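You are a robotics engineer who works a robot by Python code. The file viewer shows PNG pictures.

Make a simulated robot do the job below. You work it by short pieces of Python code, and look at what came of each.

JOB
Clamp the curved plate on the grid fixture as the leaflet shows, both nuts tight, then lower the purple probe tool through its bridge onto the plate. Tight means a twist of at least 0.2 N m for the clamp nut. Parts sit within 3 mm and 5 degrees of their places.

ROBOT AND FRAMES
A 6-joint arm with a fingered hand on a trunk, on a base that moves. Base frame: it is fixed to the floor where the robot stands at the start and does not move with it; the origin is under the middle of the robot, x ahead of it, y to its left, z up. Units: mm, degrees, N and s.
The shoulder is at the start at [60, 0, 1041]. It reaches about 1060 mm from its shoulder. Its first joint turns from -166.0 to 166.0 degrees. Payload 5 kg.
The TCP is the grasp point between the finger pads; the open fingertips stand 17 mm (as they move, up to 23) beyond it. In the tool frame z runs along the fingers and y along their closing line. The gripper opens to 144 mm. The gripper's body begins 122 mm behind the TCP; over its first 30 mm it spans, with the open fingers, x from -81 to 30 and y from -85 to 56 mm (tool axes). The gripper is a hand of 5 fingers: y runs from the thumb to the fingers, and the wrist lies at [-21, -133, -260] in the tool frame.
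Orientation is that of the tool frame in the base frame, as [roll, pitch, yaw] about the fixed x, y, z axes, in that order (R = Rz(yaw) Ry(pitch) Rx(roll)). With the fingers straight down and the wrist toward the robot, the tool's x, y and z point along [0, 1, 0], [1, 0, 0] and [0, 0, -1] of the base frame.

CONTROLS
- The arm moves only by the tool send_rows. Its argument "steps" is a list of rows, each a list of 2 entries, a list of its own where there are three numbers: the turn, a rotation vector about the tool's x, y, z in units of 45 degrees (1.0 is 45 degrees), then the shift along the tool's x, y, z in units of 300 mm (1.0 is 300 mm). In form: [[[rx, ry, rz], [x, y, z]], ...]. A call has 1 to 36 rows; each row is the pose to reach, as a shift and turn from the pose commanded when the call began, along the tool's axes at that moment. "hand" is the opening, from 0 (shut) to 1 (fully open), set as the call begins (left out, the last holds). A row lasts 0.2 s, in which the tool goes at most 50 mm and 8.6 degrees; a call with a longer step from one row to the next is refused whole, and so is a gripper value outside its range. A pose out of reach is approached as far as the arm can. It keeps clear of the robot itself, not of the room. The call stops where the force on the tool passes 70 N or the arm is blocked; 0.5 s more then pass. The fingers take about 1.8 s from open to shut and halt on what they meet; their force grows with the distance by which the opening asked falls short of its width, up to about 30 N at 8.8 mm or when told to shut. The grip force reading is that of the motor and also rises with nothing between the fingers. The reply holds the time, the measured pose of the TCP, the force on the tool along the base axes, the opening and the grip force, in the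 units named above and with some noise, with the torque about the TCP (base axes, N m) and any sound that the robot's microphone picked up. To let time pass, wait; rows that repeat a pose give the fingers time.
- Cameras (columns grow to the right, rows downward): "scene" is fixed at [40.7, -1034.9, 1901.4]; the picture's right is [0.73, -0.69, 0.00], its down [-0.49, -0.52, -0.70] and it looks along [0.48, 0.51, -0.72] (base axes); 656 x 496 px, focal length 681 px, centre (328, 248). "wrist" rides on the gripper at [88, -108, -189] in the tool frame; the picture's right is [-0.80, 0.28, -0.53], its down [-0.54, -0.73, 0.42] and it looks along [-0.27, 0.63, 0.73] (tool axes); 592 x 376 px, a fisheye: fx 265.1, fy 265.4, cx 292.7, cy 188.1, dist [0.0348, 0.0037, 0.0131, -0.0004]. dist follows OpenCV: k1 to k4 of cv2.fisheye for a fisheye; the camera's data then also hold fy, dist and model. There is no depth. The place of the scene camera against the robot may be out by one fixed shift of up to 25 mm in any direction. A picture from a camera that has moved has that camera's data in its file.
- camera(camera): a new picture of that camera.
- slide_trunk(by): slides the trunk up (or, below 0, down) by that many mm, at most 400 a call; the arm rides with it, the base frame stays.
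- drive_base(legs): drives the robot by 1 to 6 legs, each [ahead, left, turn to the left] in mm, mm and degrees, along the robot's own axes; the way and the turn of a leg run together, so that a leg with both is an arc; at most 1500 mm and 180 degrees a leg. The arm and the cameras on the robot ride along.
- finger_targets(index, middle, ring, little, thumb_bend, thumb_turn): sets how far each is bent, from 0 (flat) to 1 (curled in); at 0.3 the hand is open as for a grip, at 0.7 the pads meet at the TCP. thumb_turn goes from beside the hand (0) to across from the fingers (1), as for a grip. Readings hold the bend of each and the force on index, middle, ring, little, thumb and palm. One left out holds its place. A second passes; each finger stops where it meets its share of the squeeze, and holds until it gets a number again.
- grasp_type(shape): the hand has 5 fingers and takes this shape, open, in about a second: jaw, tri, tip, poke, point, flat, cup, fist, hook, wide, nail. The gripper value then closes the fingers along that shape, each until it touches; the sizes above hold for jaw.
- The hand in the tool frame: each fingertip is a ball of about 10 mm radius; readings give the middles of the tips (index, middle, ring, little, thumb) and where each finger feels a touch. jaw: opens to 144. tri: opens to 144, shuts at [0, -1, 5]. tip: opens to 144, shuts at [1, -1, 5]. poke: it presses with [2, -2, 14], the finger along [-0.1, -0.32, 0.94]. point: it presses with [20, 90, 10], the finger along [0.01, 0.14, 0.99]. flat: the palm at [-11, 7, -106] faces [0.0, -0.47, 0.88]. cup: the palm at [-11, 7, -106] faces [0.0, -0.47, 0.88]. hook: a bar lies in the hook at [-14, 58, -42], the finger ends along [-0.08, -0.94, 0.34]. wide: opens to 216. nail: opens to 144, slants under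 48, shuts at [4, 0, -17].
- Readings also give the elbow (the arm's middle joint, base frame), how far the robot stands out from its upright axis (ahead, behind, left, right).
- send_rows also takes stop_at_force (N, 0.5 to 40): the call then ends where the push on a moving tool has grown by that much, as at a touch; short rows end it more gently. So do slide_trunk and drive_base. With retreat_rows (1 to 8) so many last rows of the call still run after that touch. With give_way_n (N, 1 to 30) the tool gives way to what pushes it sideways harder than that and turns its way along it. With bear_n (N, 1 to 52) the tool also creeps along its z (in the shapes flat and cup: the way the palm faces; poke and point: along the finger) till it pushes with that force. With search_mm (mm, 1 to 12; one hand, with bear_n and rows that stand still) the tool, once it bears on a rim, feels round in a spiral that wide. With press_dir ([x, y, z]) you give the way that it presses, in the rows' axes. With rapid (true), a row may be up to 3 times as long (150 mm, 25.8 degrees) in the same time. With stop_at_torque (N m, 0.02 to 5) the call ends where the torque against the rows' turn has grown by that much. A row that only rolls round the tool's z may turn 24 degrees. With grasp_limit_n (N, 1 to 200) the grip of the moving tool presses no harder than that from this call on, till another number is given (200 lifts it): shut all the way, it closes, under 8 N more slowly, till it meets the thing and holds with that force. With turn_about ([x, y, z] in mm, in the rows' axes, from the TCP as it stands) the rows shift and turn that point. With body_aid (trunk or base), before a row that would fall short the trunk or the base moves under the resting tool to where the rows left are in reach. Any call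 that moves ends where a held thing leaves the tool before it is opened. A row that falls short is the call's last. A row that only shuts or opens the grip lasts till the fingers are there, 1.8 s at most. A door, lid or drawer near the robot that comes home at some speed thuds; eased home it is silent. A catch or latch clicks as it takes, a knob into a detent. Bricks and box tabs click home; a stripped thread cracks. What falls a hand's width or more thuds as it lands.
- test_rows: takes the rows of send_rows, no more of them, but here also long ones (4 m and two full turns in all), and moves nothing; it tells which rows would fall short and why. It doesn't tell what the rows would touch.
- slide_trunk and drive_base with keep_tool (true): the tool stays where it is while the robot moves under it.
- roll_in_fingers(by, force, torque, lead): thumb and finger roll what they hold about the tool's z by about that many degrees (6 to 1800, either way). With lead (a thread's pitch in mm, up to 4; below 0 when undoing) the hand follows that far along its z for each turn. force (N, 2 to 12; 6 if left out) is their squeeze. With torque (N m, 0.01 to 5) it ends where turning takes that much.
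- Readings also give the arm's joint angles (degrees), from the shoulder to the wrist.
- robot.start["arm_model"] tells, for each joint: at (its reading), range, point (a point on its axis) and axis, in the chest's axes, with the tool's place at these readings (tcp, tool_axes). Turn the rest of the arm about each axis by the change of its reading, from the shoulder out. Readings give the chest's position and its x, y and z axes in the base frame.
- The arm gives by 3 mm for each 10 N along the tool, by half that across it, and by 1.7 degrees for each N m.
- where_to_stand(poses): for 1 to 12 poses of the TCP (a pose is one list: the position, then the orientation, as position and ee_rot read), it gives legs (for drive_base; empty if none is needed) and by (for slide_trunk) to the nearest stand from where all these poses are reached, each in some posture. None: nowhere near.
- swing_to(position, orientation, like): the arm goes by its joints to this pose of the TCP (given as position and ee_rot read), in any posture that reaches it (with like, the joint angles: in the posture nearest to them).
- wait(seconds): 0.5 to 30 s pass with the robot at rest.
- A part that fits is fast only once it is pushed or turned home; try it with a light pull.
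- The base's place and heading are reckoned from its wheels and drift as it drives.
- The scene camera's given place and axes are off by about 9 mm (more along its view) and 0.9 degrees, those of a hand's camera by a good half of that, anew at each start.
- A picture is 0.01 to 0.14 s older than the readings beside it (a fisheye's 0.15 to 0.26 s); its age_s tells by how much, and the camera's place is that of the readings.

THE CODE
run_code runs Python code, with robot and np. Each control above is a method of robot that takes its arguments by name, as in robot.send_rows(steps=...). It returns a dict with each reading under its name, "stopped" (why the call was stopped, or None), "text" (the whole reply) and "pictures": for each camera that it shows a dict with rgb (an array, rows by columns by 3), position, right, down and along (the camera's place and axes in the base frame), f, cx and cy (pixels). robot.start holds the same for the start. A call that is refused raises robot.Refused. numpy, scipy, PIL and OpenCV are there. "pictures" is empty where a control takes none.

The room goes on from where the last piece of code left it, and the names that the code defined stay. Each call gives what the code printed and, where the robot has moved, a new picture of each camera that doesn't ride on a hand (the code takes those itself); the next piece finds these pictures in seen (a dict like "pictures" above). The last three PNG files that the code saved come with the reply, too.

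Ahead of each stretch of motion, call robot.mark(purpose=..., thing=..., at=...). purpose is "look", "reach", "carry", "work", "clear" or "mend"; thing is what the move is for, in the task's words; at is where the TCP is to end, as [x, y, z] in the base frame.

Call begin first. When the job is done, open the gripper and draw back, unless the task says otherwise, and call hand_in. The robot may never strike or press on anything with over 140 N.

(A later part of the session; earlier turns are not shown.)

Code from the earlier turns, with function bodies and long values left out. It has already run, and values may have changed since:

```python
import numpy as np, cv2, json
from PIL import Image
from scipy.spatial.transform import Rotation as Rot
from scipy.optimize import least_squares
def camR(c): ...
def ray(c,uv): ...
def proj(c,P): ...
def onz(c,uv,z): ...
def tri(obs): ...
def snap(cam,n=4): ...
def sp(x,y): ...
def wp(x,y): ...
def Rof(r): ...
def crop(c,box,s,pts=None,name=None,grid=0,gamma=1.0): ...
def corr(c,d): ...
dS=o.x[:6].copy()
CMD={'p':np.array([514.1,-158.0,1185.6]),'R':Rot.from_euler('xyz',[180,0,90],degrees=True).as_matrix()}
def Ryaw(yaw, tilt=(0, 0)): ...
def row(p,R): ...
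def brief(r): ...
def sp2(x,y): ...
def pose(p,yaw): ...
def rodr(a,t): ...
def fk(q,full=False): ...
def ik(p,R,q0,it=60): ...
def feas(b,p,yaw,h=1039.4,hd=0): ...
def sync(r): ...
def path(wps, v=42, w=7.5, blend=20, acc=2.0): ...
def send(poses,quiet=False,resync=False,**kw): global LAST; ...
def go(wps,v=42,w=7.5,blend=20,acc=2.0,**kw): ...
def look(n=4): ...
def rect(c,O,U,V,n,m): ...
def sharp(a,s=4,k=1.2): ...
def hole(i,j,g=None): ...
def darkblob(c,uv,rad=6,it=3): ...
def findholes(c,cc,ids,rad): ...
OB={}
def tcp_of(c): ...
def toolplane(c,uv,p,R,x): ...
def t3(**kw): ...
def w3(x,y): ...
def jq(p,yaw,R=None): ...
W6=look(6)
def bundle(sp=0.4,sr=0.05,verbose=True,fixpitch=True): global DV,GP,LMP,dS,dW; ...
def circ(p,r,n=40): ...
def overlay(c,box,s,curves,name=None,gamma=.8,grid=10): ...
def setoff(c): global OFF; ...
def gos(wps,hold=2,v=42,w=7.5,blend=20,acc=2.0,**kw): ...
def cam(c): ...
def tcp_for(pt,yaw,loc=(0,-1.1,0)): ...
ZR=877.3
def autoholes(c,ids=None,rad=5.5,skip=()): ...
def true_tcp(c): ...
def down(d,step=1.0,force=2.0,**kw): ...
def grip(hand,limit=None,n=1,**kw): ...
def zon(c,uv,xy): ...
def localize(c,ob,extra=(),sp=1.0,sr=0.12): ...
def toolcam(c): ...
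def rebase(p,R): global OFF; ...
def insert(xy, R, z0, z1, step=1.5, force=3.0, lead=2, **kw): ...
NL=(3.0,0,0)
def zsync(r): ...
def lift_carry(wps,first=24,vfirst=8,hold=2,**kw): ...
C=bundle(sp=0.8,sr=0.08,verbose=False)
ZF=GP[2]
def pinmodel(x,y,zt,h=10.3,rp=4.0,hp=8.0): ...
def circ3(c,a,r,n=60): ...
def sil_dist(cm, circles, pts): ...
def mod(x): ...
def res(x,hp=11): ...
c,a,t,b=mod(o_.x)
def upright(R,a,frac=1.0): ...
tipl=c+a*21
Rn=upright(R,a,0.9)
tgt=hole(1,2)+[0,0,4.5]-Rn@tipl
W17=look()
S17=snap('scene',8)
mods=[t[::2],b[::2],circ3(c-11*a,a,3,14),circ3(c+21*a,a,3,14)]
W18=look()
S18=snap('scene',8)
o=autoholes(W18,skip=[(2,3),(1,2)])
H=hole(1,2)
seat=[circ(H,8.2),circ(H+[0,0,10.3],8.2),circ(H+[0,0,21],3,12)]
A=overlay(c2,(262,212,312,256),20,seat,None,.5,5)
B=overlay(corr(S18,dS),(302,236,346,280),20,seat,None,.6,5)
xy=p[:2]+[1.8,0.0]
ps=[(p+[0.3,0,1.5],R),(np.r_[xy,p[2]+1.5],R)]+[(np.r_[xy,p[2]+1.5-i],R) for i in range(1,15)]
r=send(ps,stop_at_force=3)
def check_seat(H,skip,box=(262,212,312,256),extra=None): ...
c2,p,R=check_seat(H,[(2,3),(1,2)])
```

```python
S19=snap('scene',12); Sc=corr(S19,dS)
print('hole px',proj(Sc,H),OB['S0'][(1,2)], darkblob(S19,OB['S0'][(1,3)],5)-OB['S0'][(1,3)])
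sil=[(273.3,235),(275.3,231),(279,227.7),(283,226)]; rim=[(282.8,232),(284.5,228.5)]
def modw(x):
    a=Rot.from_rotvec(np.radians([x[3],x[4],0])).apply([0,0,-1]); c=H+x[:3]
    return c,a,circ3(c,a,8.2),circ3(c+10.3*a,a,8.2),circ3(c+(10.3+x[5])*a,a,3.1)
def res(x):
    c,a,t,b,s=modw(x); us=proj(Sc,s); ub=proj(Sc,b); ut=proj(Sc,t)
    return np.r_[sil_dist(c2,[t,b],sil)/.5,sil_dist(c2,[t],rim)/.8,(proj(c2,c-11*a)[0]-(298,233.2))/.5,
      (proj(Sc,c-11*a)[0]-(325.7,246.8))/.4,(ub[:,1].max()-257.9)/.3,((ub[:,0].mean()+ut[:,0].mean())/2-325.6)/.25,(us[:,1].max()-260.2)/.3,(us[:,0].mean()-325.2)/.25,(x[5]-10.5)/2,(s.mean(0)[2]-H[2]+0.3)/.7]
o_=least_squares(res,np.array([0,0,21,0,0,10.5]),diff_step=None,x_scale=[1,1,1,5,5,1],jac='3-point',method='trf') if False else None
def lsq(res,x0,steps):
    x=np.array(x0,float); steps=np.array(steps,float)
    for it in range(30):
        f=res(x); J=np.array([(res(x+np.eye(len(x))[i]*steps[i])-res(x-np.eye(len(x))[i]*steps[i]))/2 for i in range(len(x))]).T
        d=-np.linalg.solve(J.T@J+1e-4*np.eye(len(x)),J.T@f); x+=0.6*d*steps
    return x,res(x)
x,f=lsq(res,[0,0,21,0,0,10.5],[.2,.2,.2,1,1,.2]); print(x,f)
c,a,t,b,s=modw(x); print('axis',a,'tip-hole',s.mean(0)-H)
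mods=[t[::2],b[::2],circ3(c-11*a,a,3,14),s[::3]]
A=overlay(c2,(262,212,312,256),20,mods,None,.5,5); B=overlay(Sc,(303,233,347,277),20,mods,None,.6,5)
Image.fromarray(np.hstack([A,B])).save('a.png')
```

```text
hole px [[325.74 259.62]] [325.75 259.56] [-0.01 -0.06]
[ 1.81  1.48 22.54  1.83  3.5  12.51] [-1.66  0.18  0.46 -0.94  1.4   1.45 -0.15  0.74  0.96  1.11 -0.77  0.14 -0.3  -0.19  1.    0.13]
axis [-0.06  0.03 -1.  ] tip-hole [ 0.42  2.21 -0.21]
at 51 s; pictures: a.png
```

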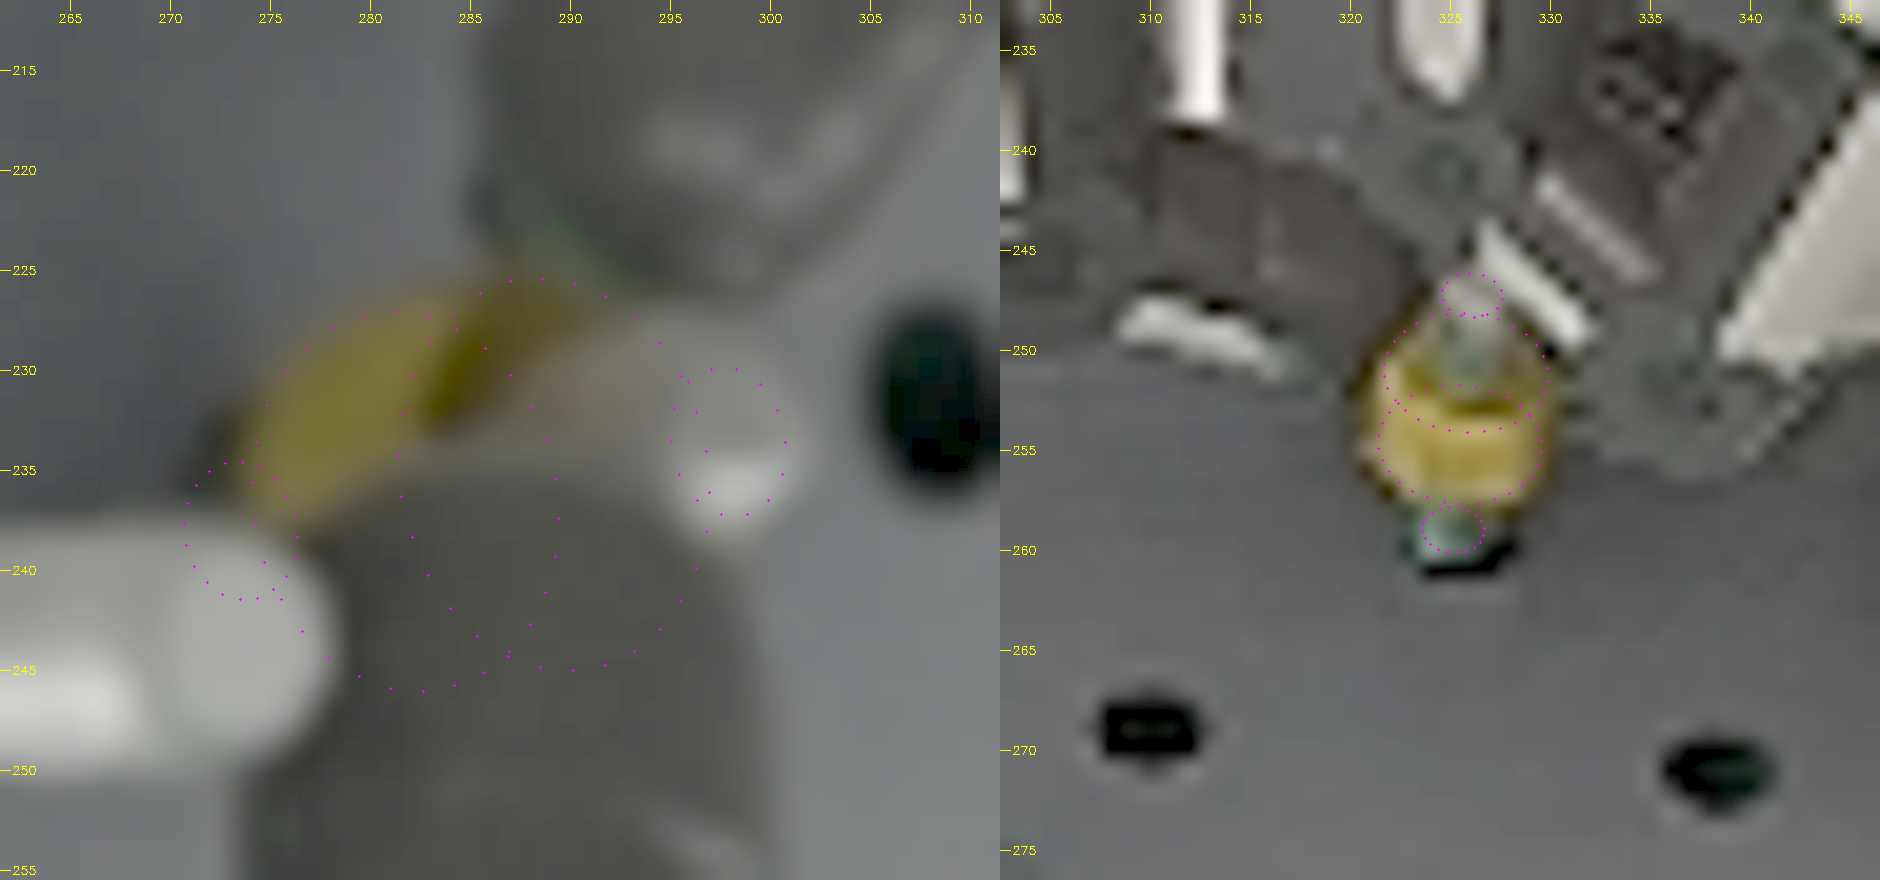

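```python
rebase(p,R)
xy=p[:2]+[-0.5,-2.0]
ps=[(p+[0,-0.3,1.2],R),(np.r_[xy,p[2]+1.2],R)]+[(np.r_[xy,p[2]+1.2-i],R) for i in range(1,17)]
r=send(ps,stop_at_force=3); print(r.get('touch'))
c2,p,R=check_seat(H,[(2,3),(1,2)])
```

```text
{'stopped': "stopped in row 14: the force on the tool changed by as much as was asked; the commanded pose now lies on the row's line, as far along as the tool got", 'time_s': 54.0, 'position': [638.4, -346.6, 883.3], 'ee_rot': [-170.6, 10.4, 46.8], 'contact_force': [0.3, 0.1, -0.5], 'ft_torque': [-0.03, -0.01, -0.01], 'gripper_width': 9.7, 'gripper_force': 7.8, 'finger forces': [6.3, 0.0, 0.1, 0.0, 6.3, 0.0], 'joint angles': [-3.8, -9.6, 0.0, 128.5, -50.7, 62.5, 46.3]}
[[3.2, 7.7, -8.0], None, None, None, [1.9, -9.4, -7.5]]
loc n 11 rms 0.12 corr [ 0.76  0.29  0.51 -0.02 -0.01 -0.04] tcp [ 639.17 -346.89  883.1 ] OFF [ 0.77 -0.29 -0.2 ] rot [ 0.01 -0.02 -0.17]
at 54 s; pictures: scene, a.png
```

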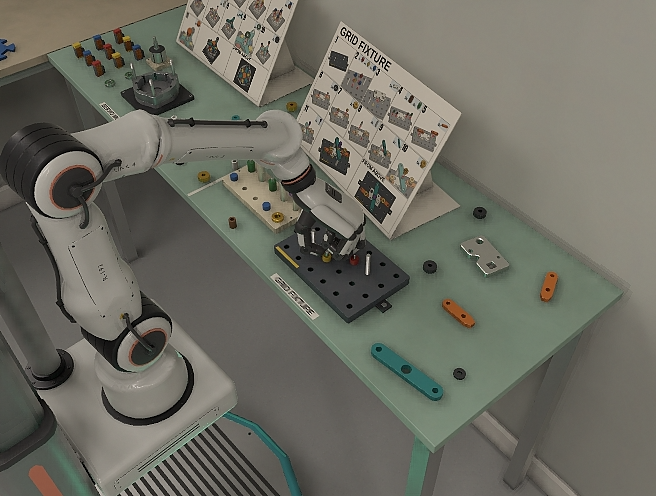

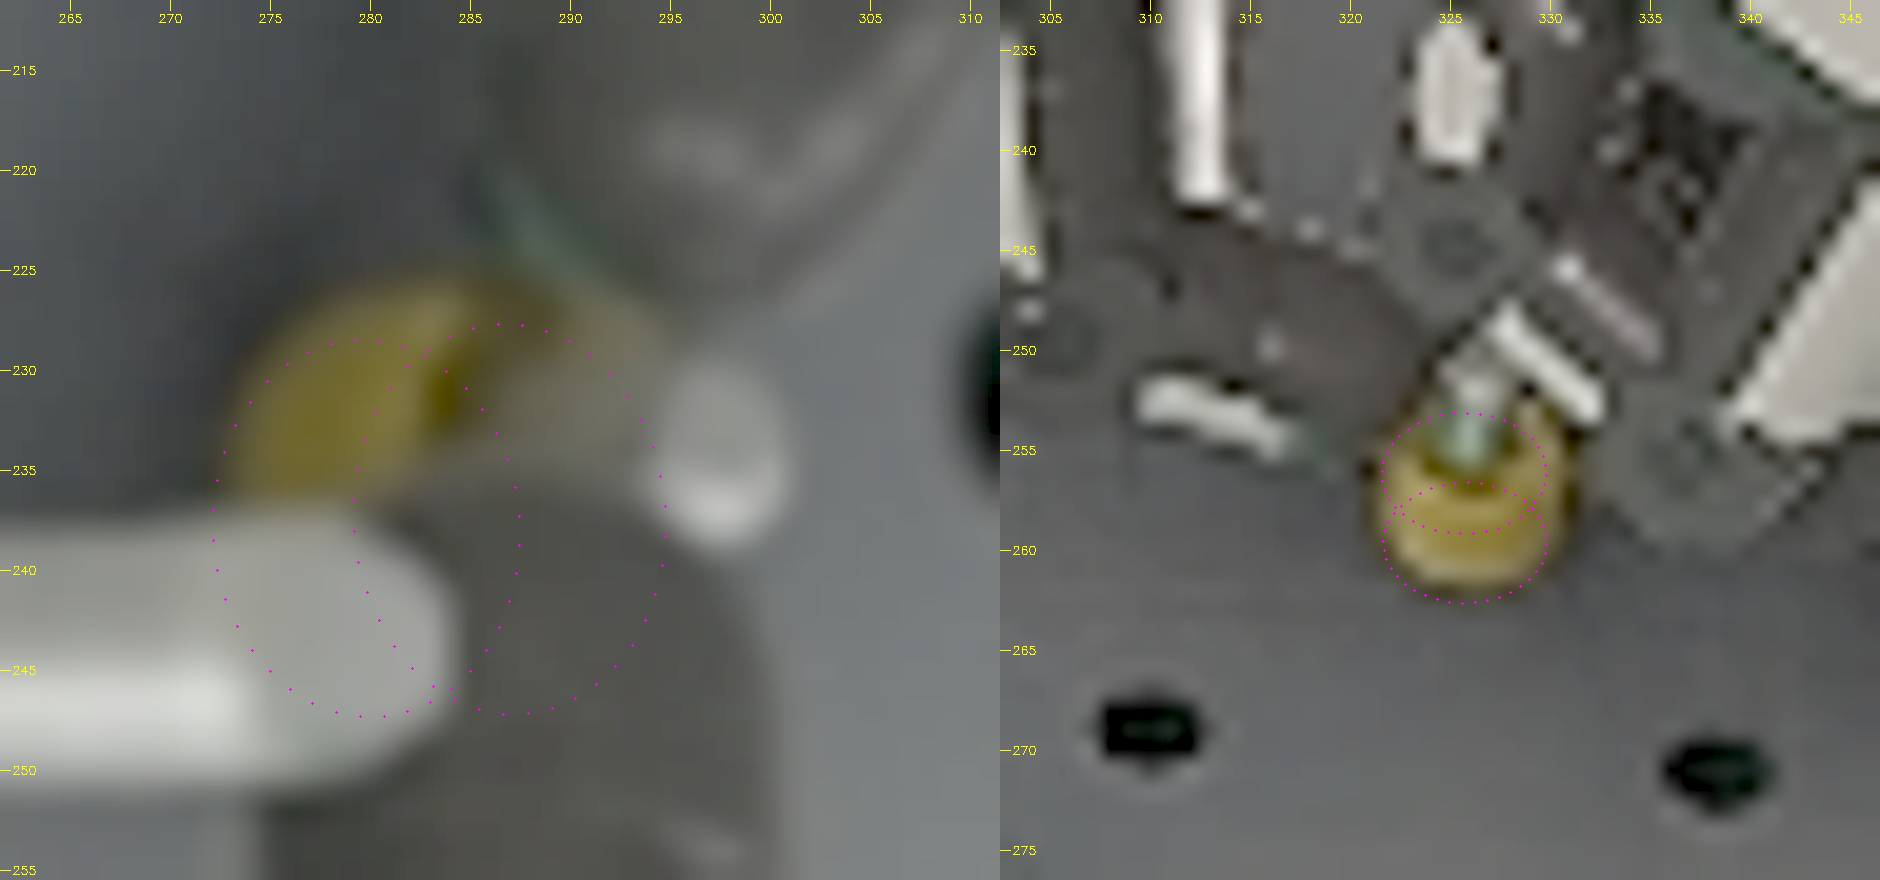

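```python
rebase(p,R)
BL2=np.array([650.8,-139.0,ZR])
robot.mark(purpose='clear',thing='yellow locating pin',at=[639,-347,960])
r=grip(0.18)
robot.mark(purpose='reach',thing='blue rest pad',at=[648,-138,870])
t=tcp_for(BL2,-27,NL)
r=gos([(p+[0,0,25],R),([p[0],p[1],958],Ryaw(46)),([t[0],t[1],958],Ryaw(-27)),([t[0],t[1],890],Ryaw(-27))],blend=20,hold=2)
W20=look(); S20=snap('scene',8)
o=autoholes(W20,skip=[(2,3),(1,2)]); print(len(o))
A=crop(W20,(170,20,340,330),4,list(o.values()),None,10,.7)
B=overlay(corr(S20,dS),(305,228,367,290),20,[circ(H,8.2),circ(H+[0,0,10.3],8.2),circ(hole(2,3),8.2),circ(hole(2,3)+[0,0,10.3],8.2)],None,.7,5)
Image.fromarray(np.hstack([A,B])).save('a.png')
```

```text
{'stopped': None, 'time_s': 55.7, 'position': [639.0, -344.6, 886.6], 'ee_rot': [-171.4, 10.1, 47.0], 'contact_force': [-3.1, 7.4, 7.6], 'ft_torque': [-0.32, -0.31, 0.14], 'gripper_width': 27.2, 'gripper_force': 0.0, 'finger forces': [12.1, 0.0, 0.1, 0.1, 0.1, 0.0], 'joint angles': [-4.3, -10.1, 0.0, 128.8, -51.3, 62.4, 47.0]}
tips [3.5, 22.8, -17.0] [2.5, -24.3, -18.2]
{'stopped': None, 'time_s': 60.4, 'position': [646.8, -136.9, 892.8], 'ee_rot': [-179.6, 0.0, -27.1], 'contact_force': [0.2, 0.4, 0.2], 'ft_torque': [0.01, 0.0, 0.04], 'gripper_width': 28.8, 'gripper_force': 0.1, 'finger forces': [0.1, 0.0, 0.1, 0.0, 0.0, 0.0], 'joint angles': [-31.6, 17.3, 0.0, 98.2, -58.3, 118.9, 111.6]}
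19
at 60 s; pictures: scene, a.png
```

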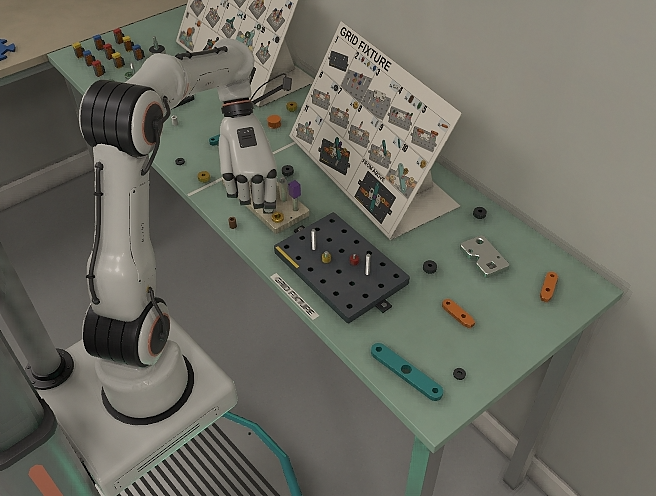

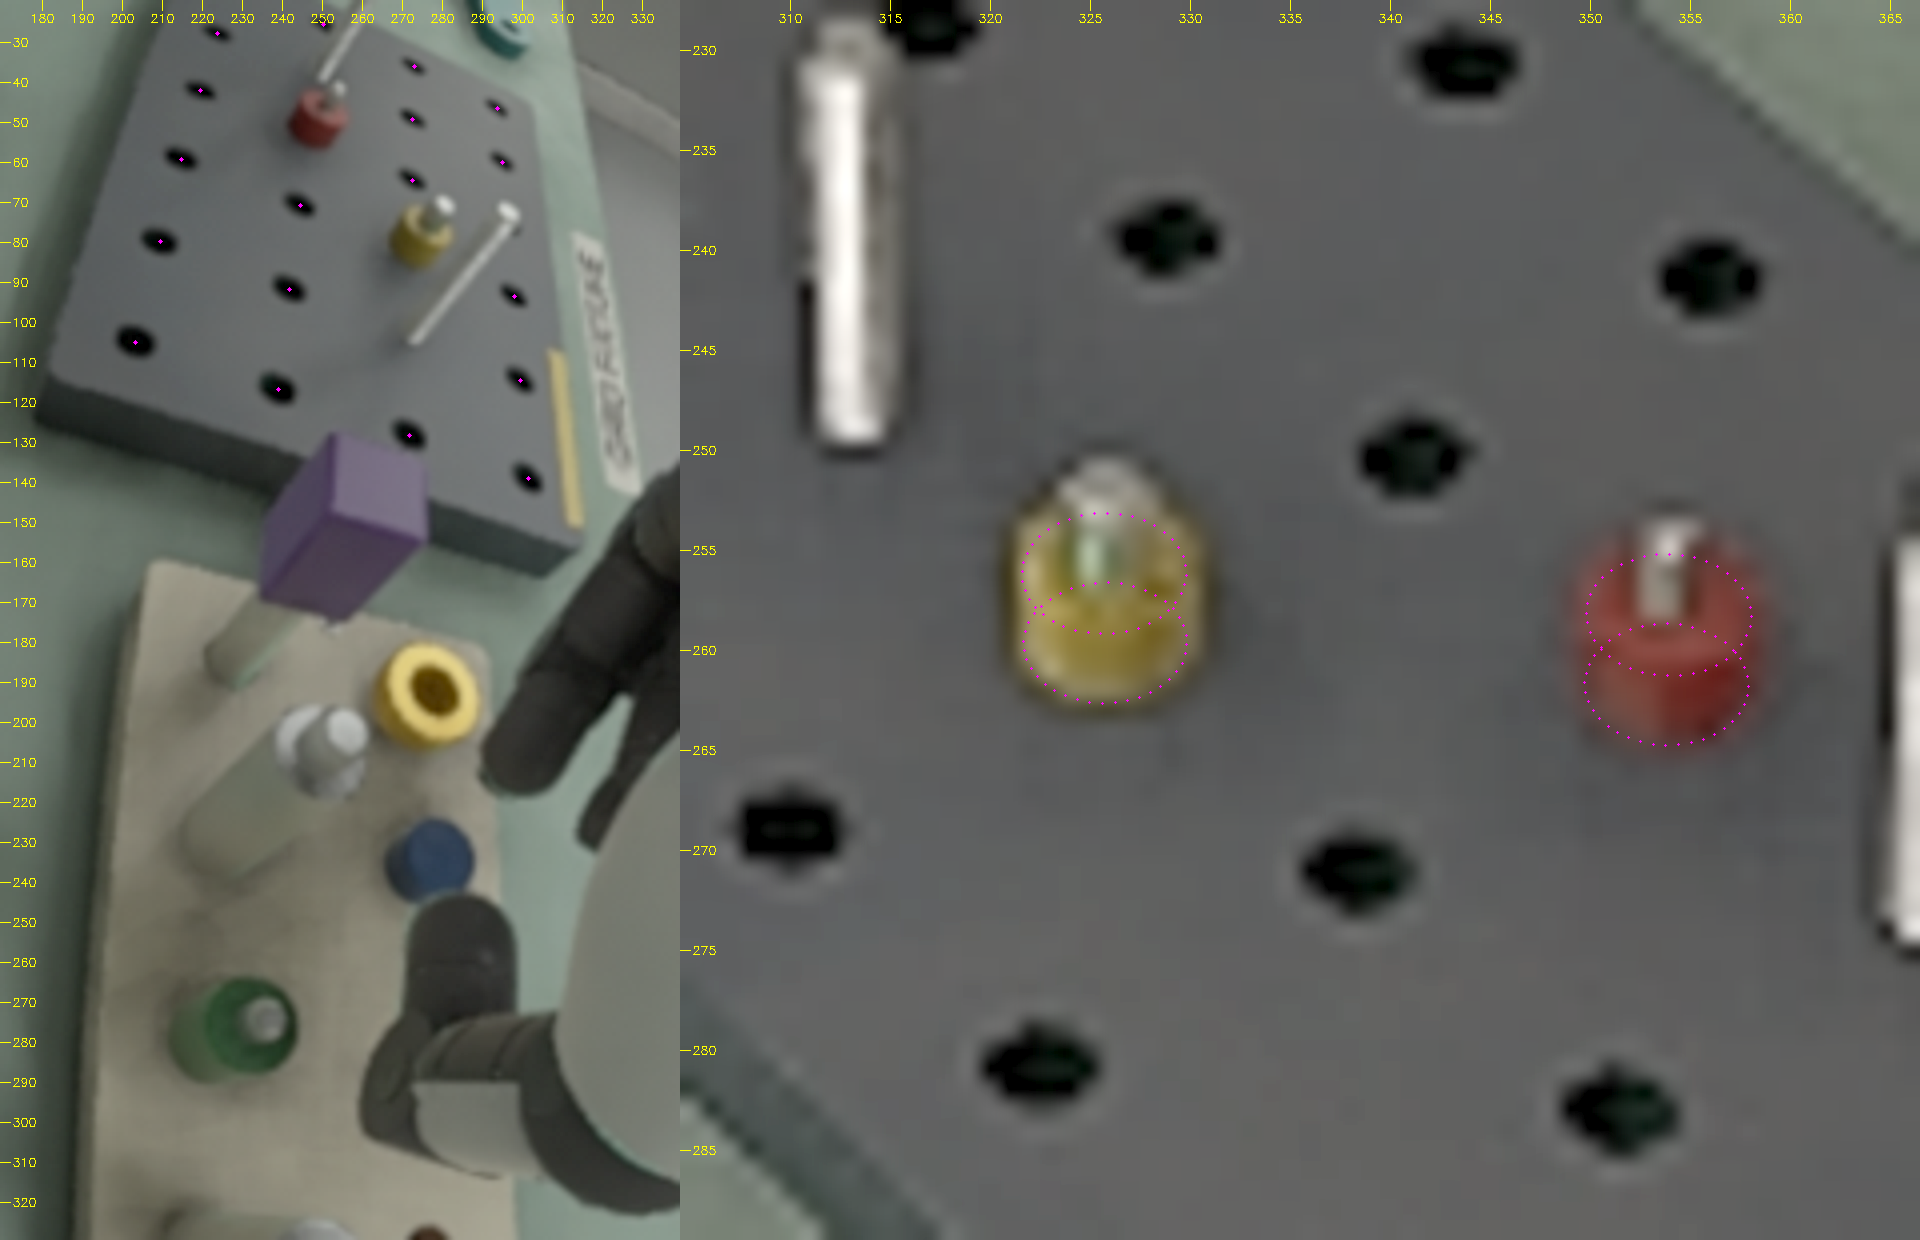

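```python
def render_hull(c,circles,box,ss=4,blur=1.0):
    x0,y0,x1,y1=box; uv=(np.vstack([proj(c,k) for k in circles])-[x0,y0]+.5)*ss-.5
    m=np.zeros(((y1-y0)*ss,(x1-x0)*ss),np.uint8); h=cv2.convexHull(np.round(uv*16).astype(np.int32))
    cv2.fillConvexPoly(m,h,255,cv2.LINE_AA,4)
    m=cv2.resize(m.astype(np.float32)/255,(x1-x0,y1-y0),interpolation=cv2.INTER_AREA)
    return cv2.GaussianBlur(m,(0,0),blur)
def edge_pts(c,circles,score,n=48,L=3.5,minstep=0.0):
    # strongest fall of score across the model outline; returns points and strengths
    from scipy.ndimage import map_coordinates
    uv=np.vstack([proj(c,k) for k in circles]); h=cv2.convexHull(uv.astype(np.float32))[:,0].astype(float)
    h=np.vstack([h,h[:1]]); s=np.r_[0,np.cumsum(np.linalg.norm(np.diff(h,axis=0),axis=1))]
    f=lambda t:np.c_[np.interp(t%s[-1],s,h[:,0]),np.interp(t%s[-1],s,h[:,1])]
    t=np.linspace(0,s[-1],n,endpoint=False); P=f(t); T=f(t+1)-f(t-1); N=np.c_[T[:,1],-T[:,0]]; N/=np.linalg.norm(N,axis=1)[:,None]
    N*=np.sign(((P-P.mean(0))*N).sum(1))[:,None]
    k=np.arange(-L,L+.01,.1); out=[];st_=[]
    for p_,n_ in zip(P,N):
        q=p_+k[:,None]*n_; v=map_coordinates(score,[q[:,1],q[:,0]],order=3,mode='nearest',prefilter=False); g=-np.gradient(v,k); i=np.argmax(g)
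        if 2<i<len(k)-3 and g[i]>minstep: out.append(q[i]); st_.append(g[i])
    return np.array(out),np.array(st_)
def fit_cyl(c,p0,h,r,score,mask=None,free=(0,1),minstep=2,name=None):
    x=np.array([p0[0],p0[1],h,r],float); free=list(free)
    cs=lambda x:[circ([x[0],x[1],p0[2]],x[3],60),circ([x[0],x[1],p0[2]+x[2]],x[3],60)]
    for it in range(2):
        E,s=edge_pts(c,cs(x),score,minstep=minstep)
        if mask is not None: k=np.array([mask(e) for e in E]); E=E[k]
        def res(y):
            z=x.copy(); z[free]=y; d=sil_dist(c,cs(z),E)/.3; return d/(1+(d/2)**2)**.25
        y,f=lsq(res,x[free],[.15]*len(free)); x[free]=y
    print('cyl',x,'n',len(E),'rms px %.2f'%(np.sqrt((f**2).mean())*.3))
    if name:
        u=proj(c,[x[0],x[1],p0[2]+h/2])[0]; b=(int(u[0])-25,int(u[1])-25,int(u[0])+25,int(u[1])+25)
        a=overlay(c,b,16,cs(x),None,.6,5)
        for e in E: cv2.circle(a,(int((e[0]-b[0]+.5)*16),int((e[1]-b[1]+.5)*16)),3,(0,255,255),1)
        Image.fromarray(a).save(name)
    return x
def chan(c,w): return c['rgb'].astype(float)@np.array(w,float)
c2,p,R=localize(W20,o)
x=fit_cyl(c2,BL2,10.3,8.2,chan(W20,(-1,0,1)),lambda e:e[1]<241 or e[0]<273,(0,1,2,3),name='a.png')
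print('in tool',(np.r_[x[:2],ZR]-p)@R)
for k in ['blue1','blue2']: fit_cyl(C['W6'],np.r_[LMP[k][:2],ZR],10.3,8.2,chan(W6,(-1,0,1)),None,(0,1,2,3))
```

```text
loc n 19 rms 0.10 corr [-2.37 -0.34 -0.33  0.04  0.01 -0.08] tcp [ 647.7  -135.03  891.37] OFF [-0.42  2.61  1.37] rot [ 0.37 -0.04  0.04]
cyl [ 651.49 -139.58   10.79    8.53] n 38 rms px 0.25
in tool [ 5.45  2.43 14.05]
cyl [655.71 -13.96   1.59   8.88] n 48 rms px 0.16
cyl [ 649.84 -140.26    9.31    8.41] n 45 rms px 0.44
at 60 s; pictures: a.png
```

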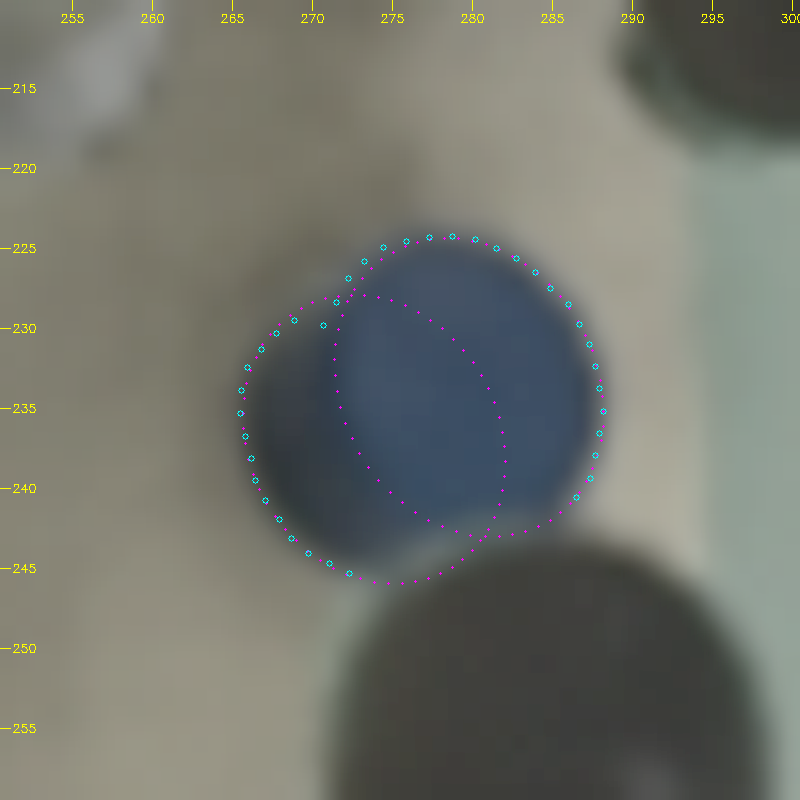

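```python
rebase(p,R); NL=(3.2,-0.4,0)
t=tcp_for(np.r_[x[:2],ZR],-27,NL)
r=insert(t,Ryaw(-27),875,867,1.0,2.5,lead=3)
CMD['p'][2]+=0.0
r=send([(CMD['p']+[0,0,0.6],CMD['R'])]*2,hand=0,grasp_limit_n=15); print(r['fingertips'][0],r['fingertips'][4],r.get('touch'))
W21=look()
overlay(toolcam(W21),(262,208,312,252),20,[circ([3.2,-0.4,-18],8.5),circ([3.2,-0.4,-7],8.5)],'a.png',.5,5);
```

```text
{'stopped': "stopped in row 6: the force on the tool changed by as much as was asked; the commanded pose now lies on the row's line, as far along as the tool got", 'time_s': 62.3, 'position': [648.8, -141.0, 874.5], 'ee_rot': [179.8, 0.2, -27.2], 'contact_force': [0.3, -0.7, 0.0], 'ft_torque': [-0.01, 0.03, 0.0], 'gripper_width': 26.5, 'gripper_force': 0.1, 'finger forces': [0.0, 0.0, 0.1, 0.0, 0.0, 0.0], 'joint angles': [-31.3, 18.7, 0.0, 99.2, -57.2, 116.3, 113.4]}
tips [2.8, 24.2, -15.7] [2.5, -24.3, -18.2] None
{'stopped': None, 'time_s': 64.0, 'position': [647.8, -140.7, 876.5], 'ee_rot': [179.8, 0.2, -27.2], 'contact_force': [-0.4, -1.2, 1.2], 'ft_torque': [0.06, 0.05, -0.02], 'gripper_width': 9.7, 'gripper_force': 12.5, 'finger forces': [8.2, 0.0, 0.0, 0.1, 7.7, 0.0], 'joint angles': [-31.3, 18.6, 0.0, 99.2, -57.3, 116.5, 113.3]}
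[3.9, 13.4, -15.5] [3.2, -17.8, -17.5] [[2.0, 7.3, -8.8], None, None, None, [2.9, -10.3, -8.5]]
at 64 s; pictures: scene, a.png
```

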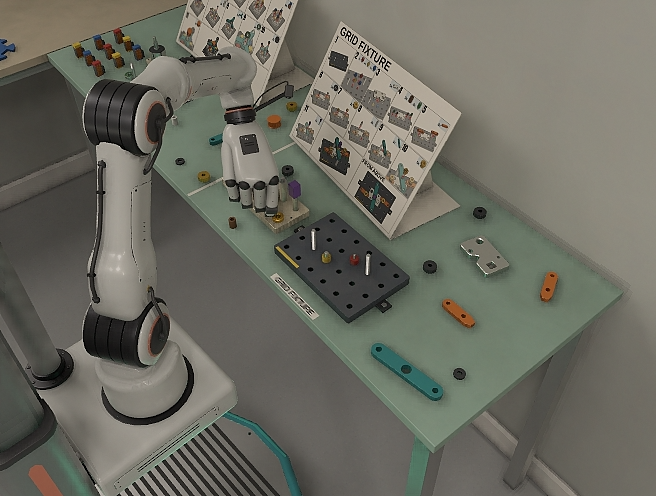

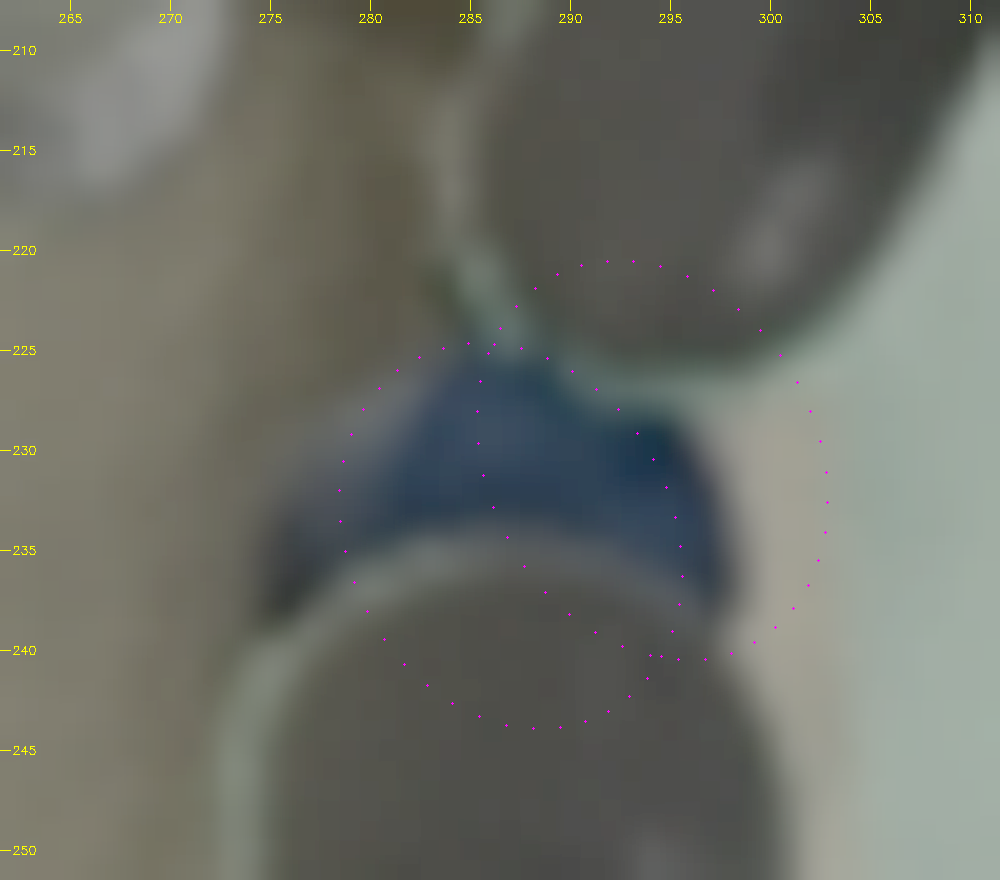

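```python
CMD['p'][2]=876.0
H=hole(1,3)
robot.mark(purpose='carry',thing='blue rest pad',at=[float(v) for v in H+[0,0,-1]])
p=CMD['p'].copy(); t=tcp_for(H,-49,(3,-1.5,0))
r=lift_carry([([p[0],p[1],964],Ryaw(-27)),([t[0],t[1],962],Ryaw(-49)),([t[0],t[1],ZF+19],Ryaw(-49))],first=15,vfirst=5)
W22=look(); S22=snap('scene',8)
o=autoholes(W22,skip=[(2,3),(1,2),(1,3)]); print(o.keys())
c2,p,R=localize(W22,o); print('hole in tool',(H-p)@R)
md=[circ([3.2,-1.5,-12],8.5),circ([3.2,-1.5,-1],8.5)]
A=overlay(toolcam(W21),(262,208,312,252),18,md,None,.5,5); B=overlay(toolcam(W22),(262,208,312,252),18,md+[(circ(H,4.5,20)-p)@R],None,.5,5)
Image.fromarray(np.hstack([A,B])).save('a.png')
crop(W22,(150,120,400,376),4,list(o.values()),'b.png',10,.6);
```

```text
{'stopped': None, 'time_s': 68.4, 'position': [636.3, -384.4, 898.1], 'ee_rot': [179.7, -0.2, -49.1], 'contact_force': [0.2, 0.7, -0.1], 'ft_torque': [-0.01, 0.01, 0.0], 'gripper_width': 8.0, 'gripper_force': 6.8, 'finger forces': [6.8, 0.0, 0.0, 0.1, 6.8, 0.0], 'joint angles': [-1.2, 10.5, 0.0, 106.8, -60.2, 113.4, 108.1]}
tips [4.5, 13.4, -14.7] [3.2, -17.8, -17.5] [[3.3, 6.9, -8.6], None, None, None, [2.0, -11.0, -7.8]]
dict_keys([(0, 0), (0, 3), (0, 5), (1, 0), (1, 4), (1, 5), (2, 1), (2, 2), (2, 5), (3, 2), (3, 3), (3, 4), (3, 5)])
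loc n 13 rms 0.05 corr [ 0.11 -1.57  0.81  0.11  0.03 -0.05] tcp [ 633.97 -383.58  898.03] OFF [-0.32 -2.42 -1.26] rot [-0.43  0.07 -0.15]
hole in tool [ 1.37 -3.46 17.71]
at 68 s; pictures: scene, a.png, b.png
```

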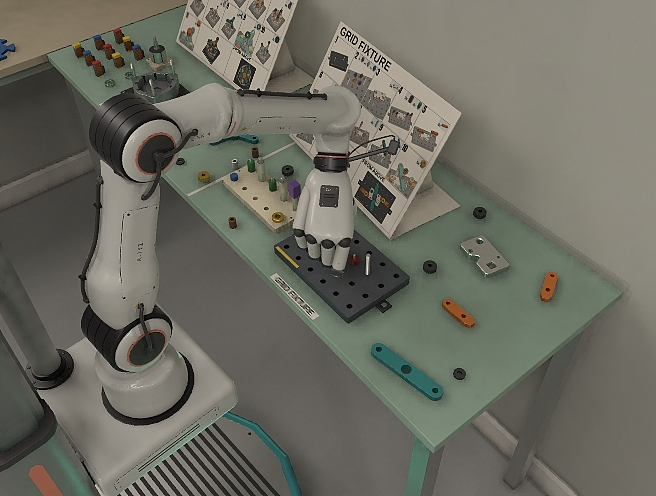

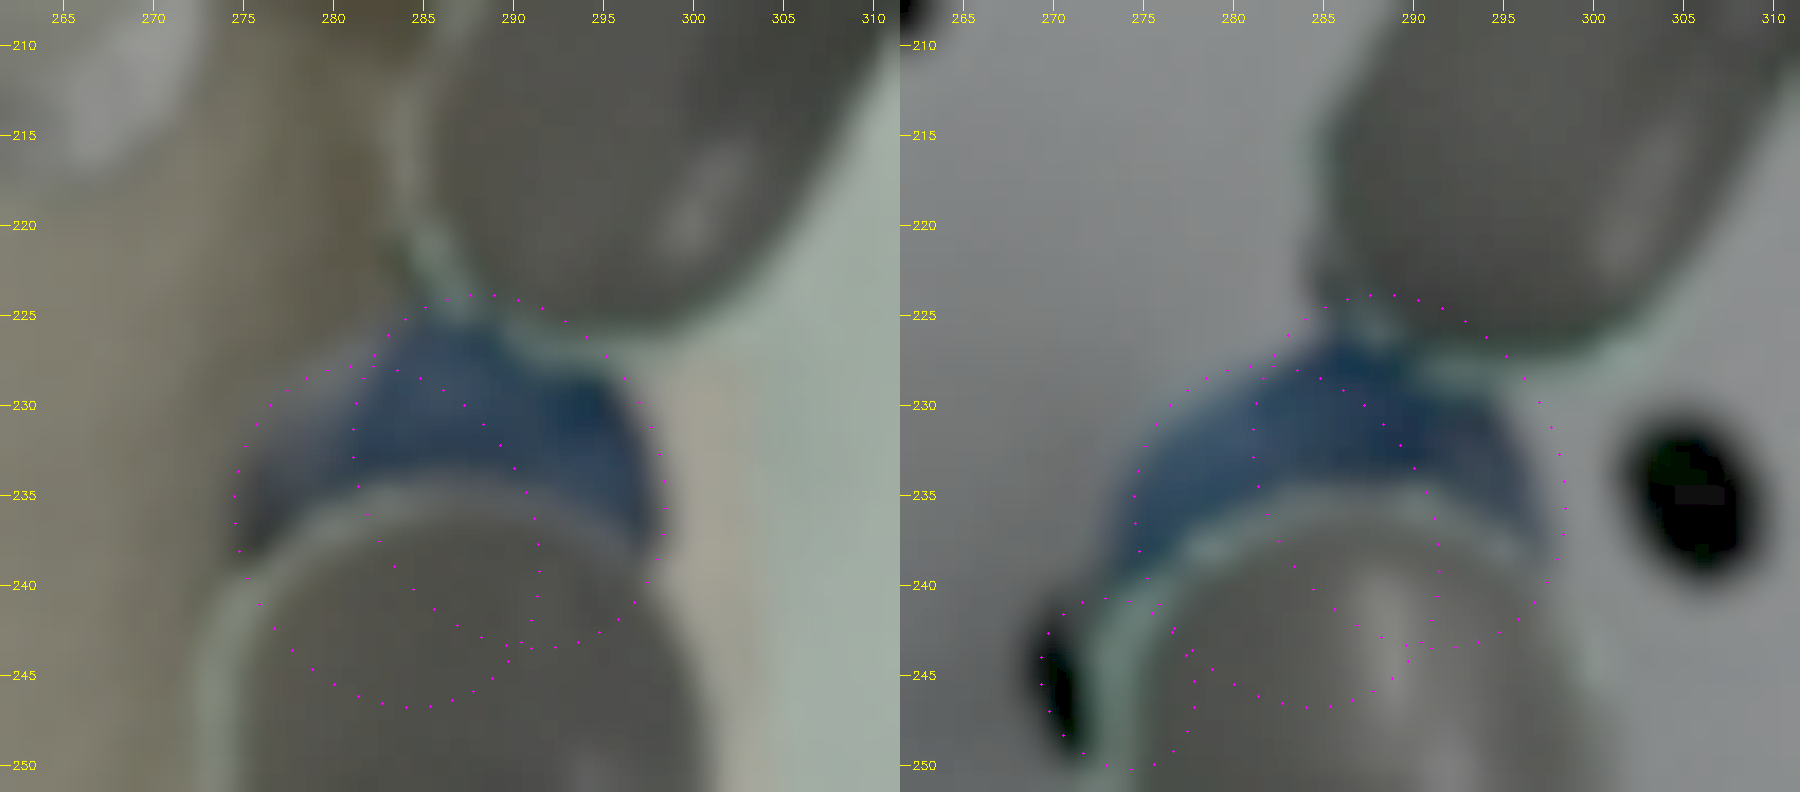

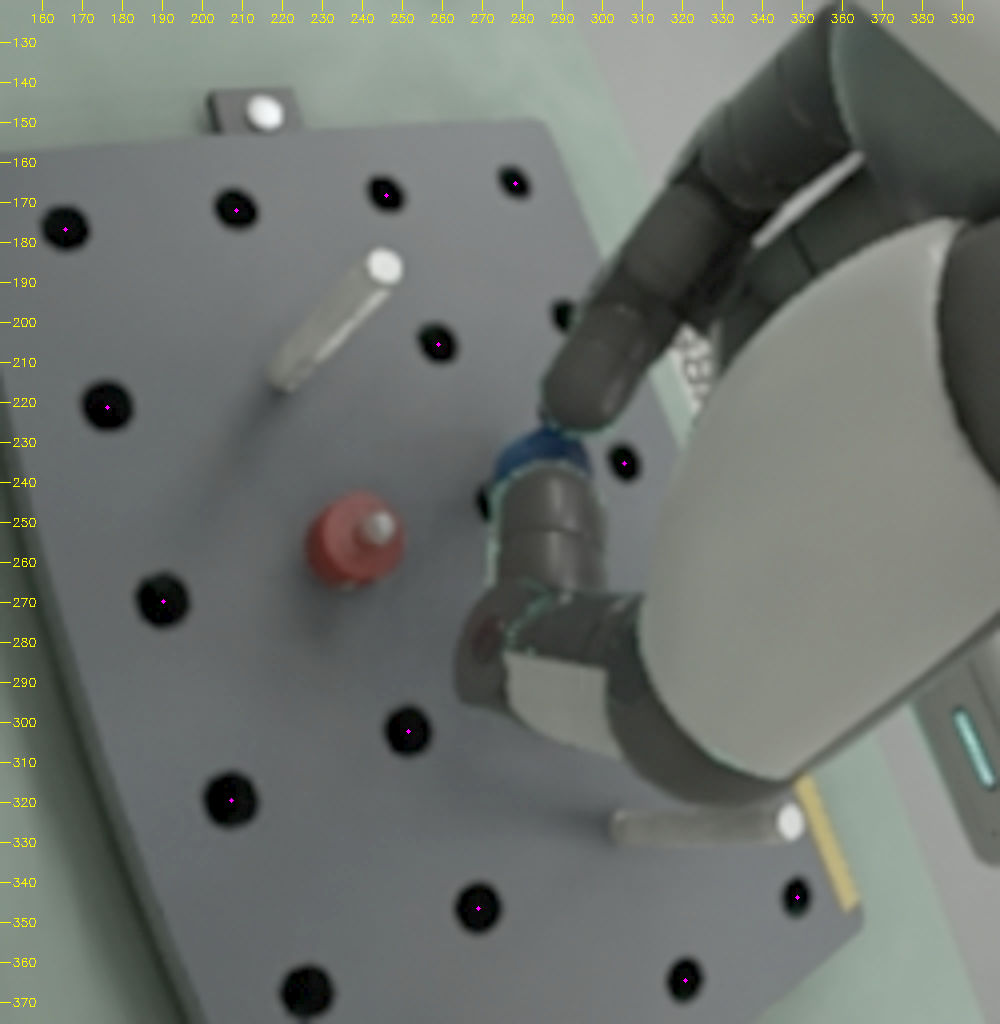

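```python
def fit_held(W,x0,h,r,score,mask,sig=(2,0.4,2,3,3),name=None,minstep=1.5,L=3.5):
    tc=toolcam(W); x0=np.array(x0,float); x=x0.copy()
    def cs(x):
        a=Rot.from_rotvec(np.radians([x[3],x[4],0])).apply([0,0,1]); return [circ3(x[:3],a,r),circ3(x[:3]+h*a,a,r)]
    for it in range(2):
        E,s=edge_pts(tc,cs(x),score,n=64,minstep=minstep,L=L); E=E[np.array([mask(e) for e in E])]
        def res(y):
            d=sil_dist(tc,cs(y),E)/.4; return np.r_[d/(1+(d/2)**2)**.25,(y-x0)/np.array(sig)]
        x,f=lsq(res,x,[.15,.15,.15,.7,.7])
    a=Rot.from_rotvec(np.radians([x[3],x[4],0])).apply([0,0,1])
    print('held',x,'n',len(E),'rms %.2f'%(np.sqrt((f[:-5]**2).mean())*.4))
    u=proj(tc,x[:3]+h/2*a)[0]; b=(int(u[0])-25,int(u[1])-22,int(u[0])+25,int(u[1])+22)
    im=overlay(tc,b,18,cs(x),None,.5,5)
    for e in E: cv2.circle(im,(int((e[0]-b[0]+.5)*18),int((e[1]-b[1]+.5)*18)),3,(0,255,255),1)
    if name: Image.fromarray(im).save(name)
    return x,a,im
mk=lambda e:(e[0]<284 and e[1]<238.5) or (e[0]>294 and 229<e[1]<238.5)
xa,aa,A=fit_held(W21,[3.2,-1.5,-12,0,0],11,8.5,-chan(W21,(1,0,0)),mk)
xb,ab,B=fit_held(W22,[3.2,-1.8,-11,0,0],11,8.5,-chan(W22,(1,0,0)),mk)
Image.fromarray(np.hstack([A,B])).save('a.png')
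print('tip',xb[:3]+23*ab)
```

```text
held [  2.47  -1.82 -11.48   3.21  -1.6 ] n 24 rms 0.44
held [ 2.59 -2.07 -9.87  1.26  0.41] n 24 rms 0.23
tip [ 2.75 -2.58 13.13]
at 68 s; pictures: a.png
```

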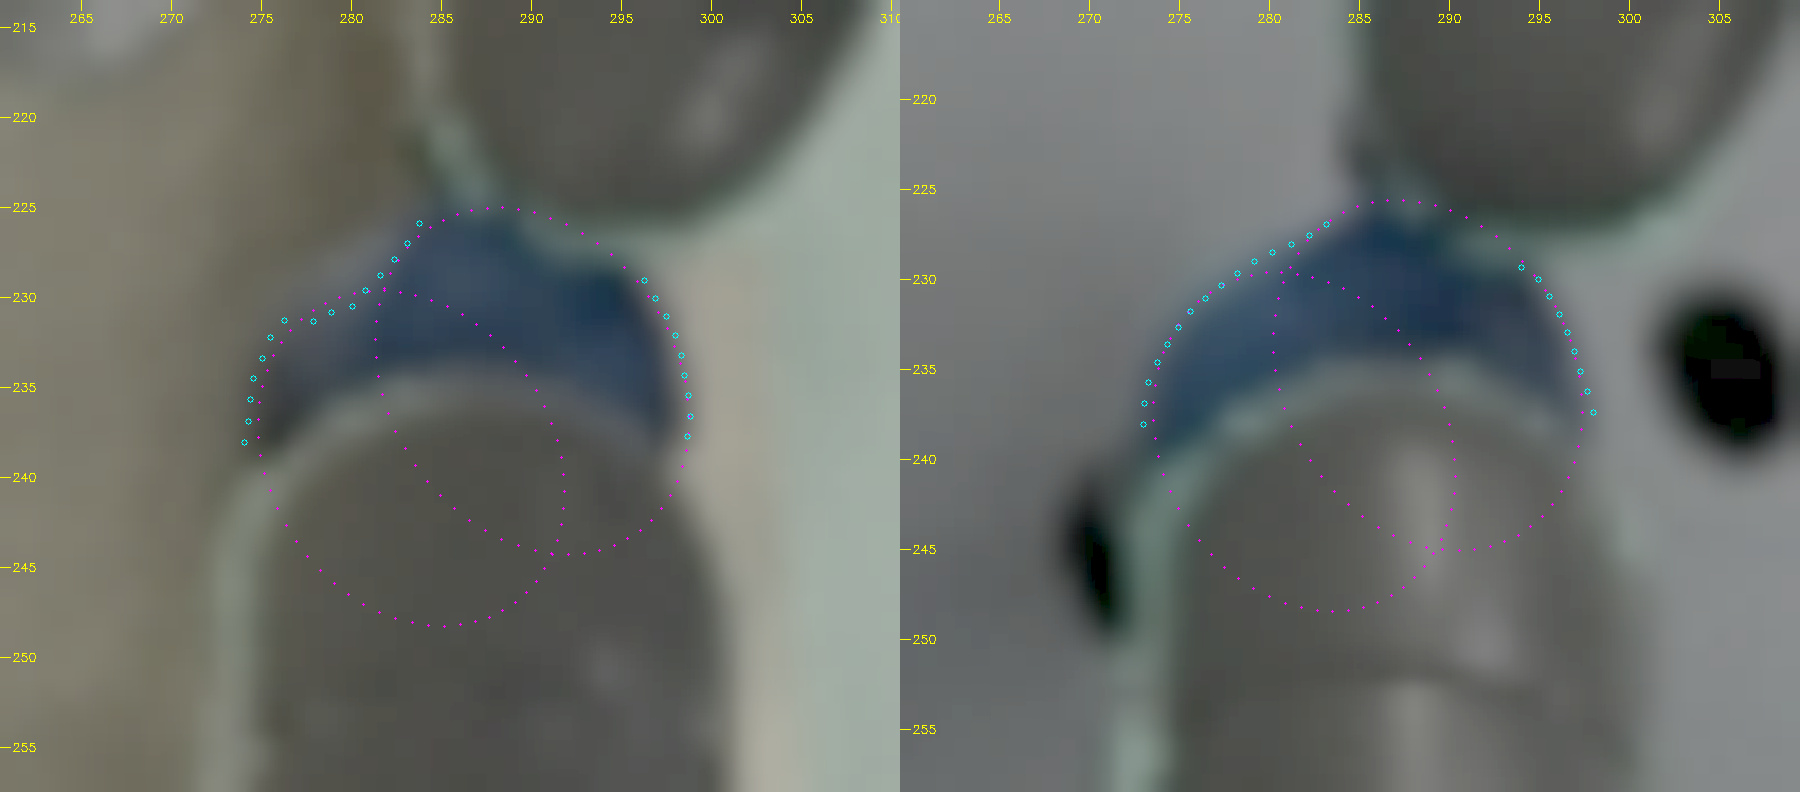

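```python
rebase(p,R)
tipl=np.array([2.8,-2.3,13.1]); t=H-R@tipl
r=insert(t,R,p[2]-2,ZF-3,1.2,3.0,lead=2)
c2,p,R=check_seat(H,[(2,3),(1,2),(1,3)],extra=[circ(H,8.5),circ(H+[0,0,11],8.5)]); print('hole in tool',(H-p)@R)
```

```text
{'stopped': "stopped in row 16: the force on the tool changed by as much as was asked; the commanded pose now lies on the row's line, as far along as the tool got", 'time_s': 72.2, 'position': [633.9, -382.6, 882.1], 'ee_rot': [179.7, -0.1, -49.0], 'contact_force': [0.2, 0.5, 0.5], 'ft_torque': [0.0, -0.03, 0.02], 'gripper_width': 8.1, 'gripper_force': 8.2, 'finger forces': [7.6, 0.1, 0.0, 0.0, 7.8, 0.1], 'joint angles': [-1.3, 11.3, 0.0, 108.2, -58.6, 110.6, 110.5]}
tips [4.5, 13.4, -14.7] [3.2, -17.8, -17.5] [[2.3, 7.0, -8.0], None, None, None, [1.7, -11.1, -7.1]]
loc n 5 rms 0.06 corr [ 1.76  0.7   2.17 -0.04  0.05 -0.04] tcp [ 632.94 -380.84  882.14] OFF [-0.94  0.93  0.19] rot [ 0.14 -0.09  0.08]
hole in tool [ 4.13 -2.31  1.83]
at 72 s; pictures: scene, a.png
```

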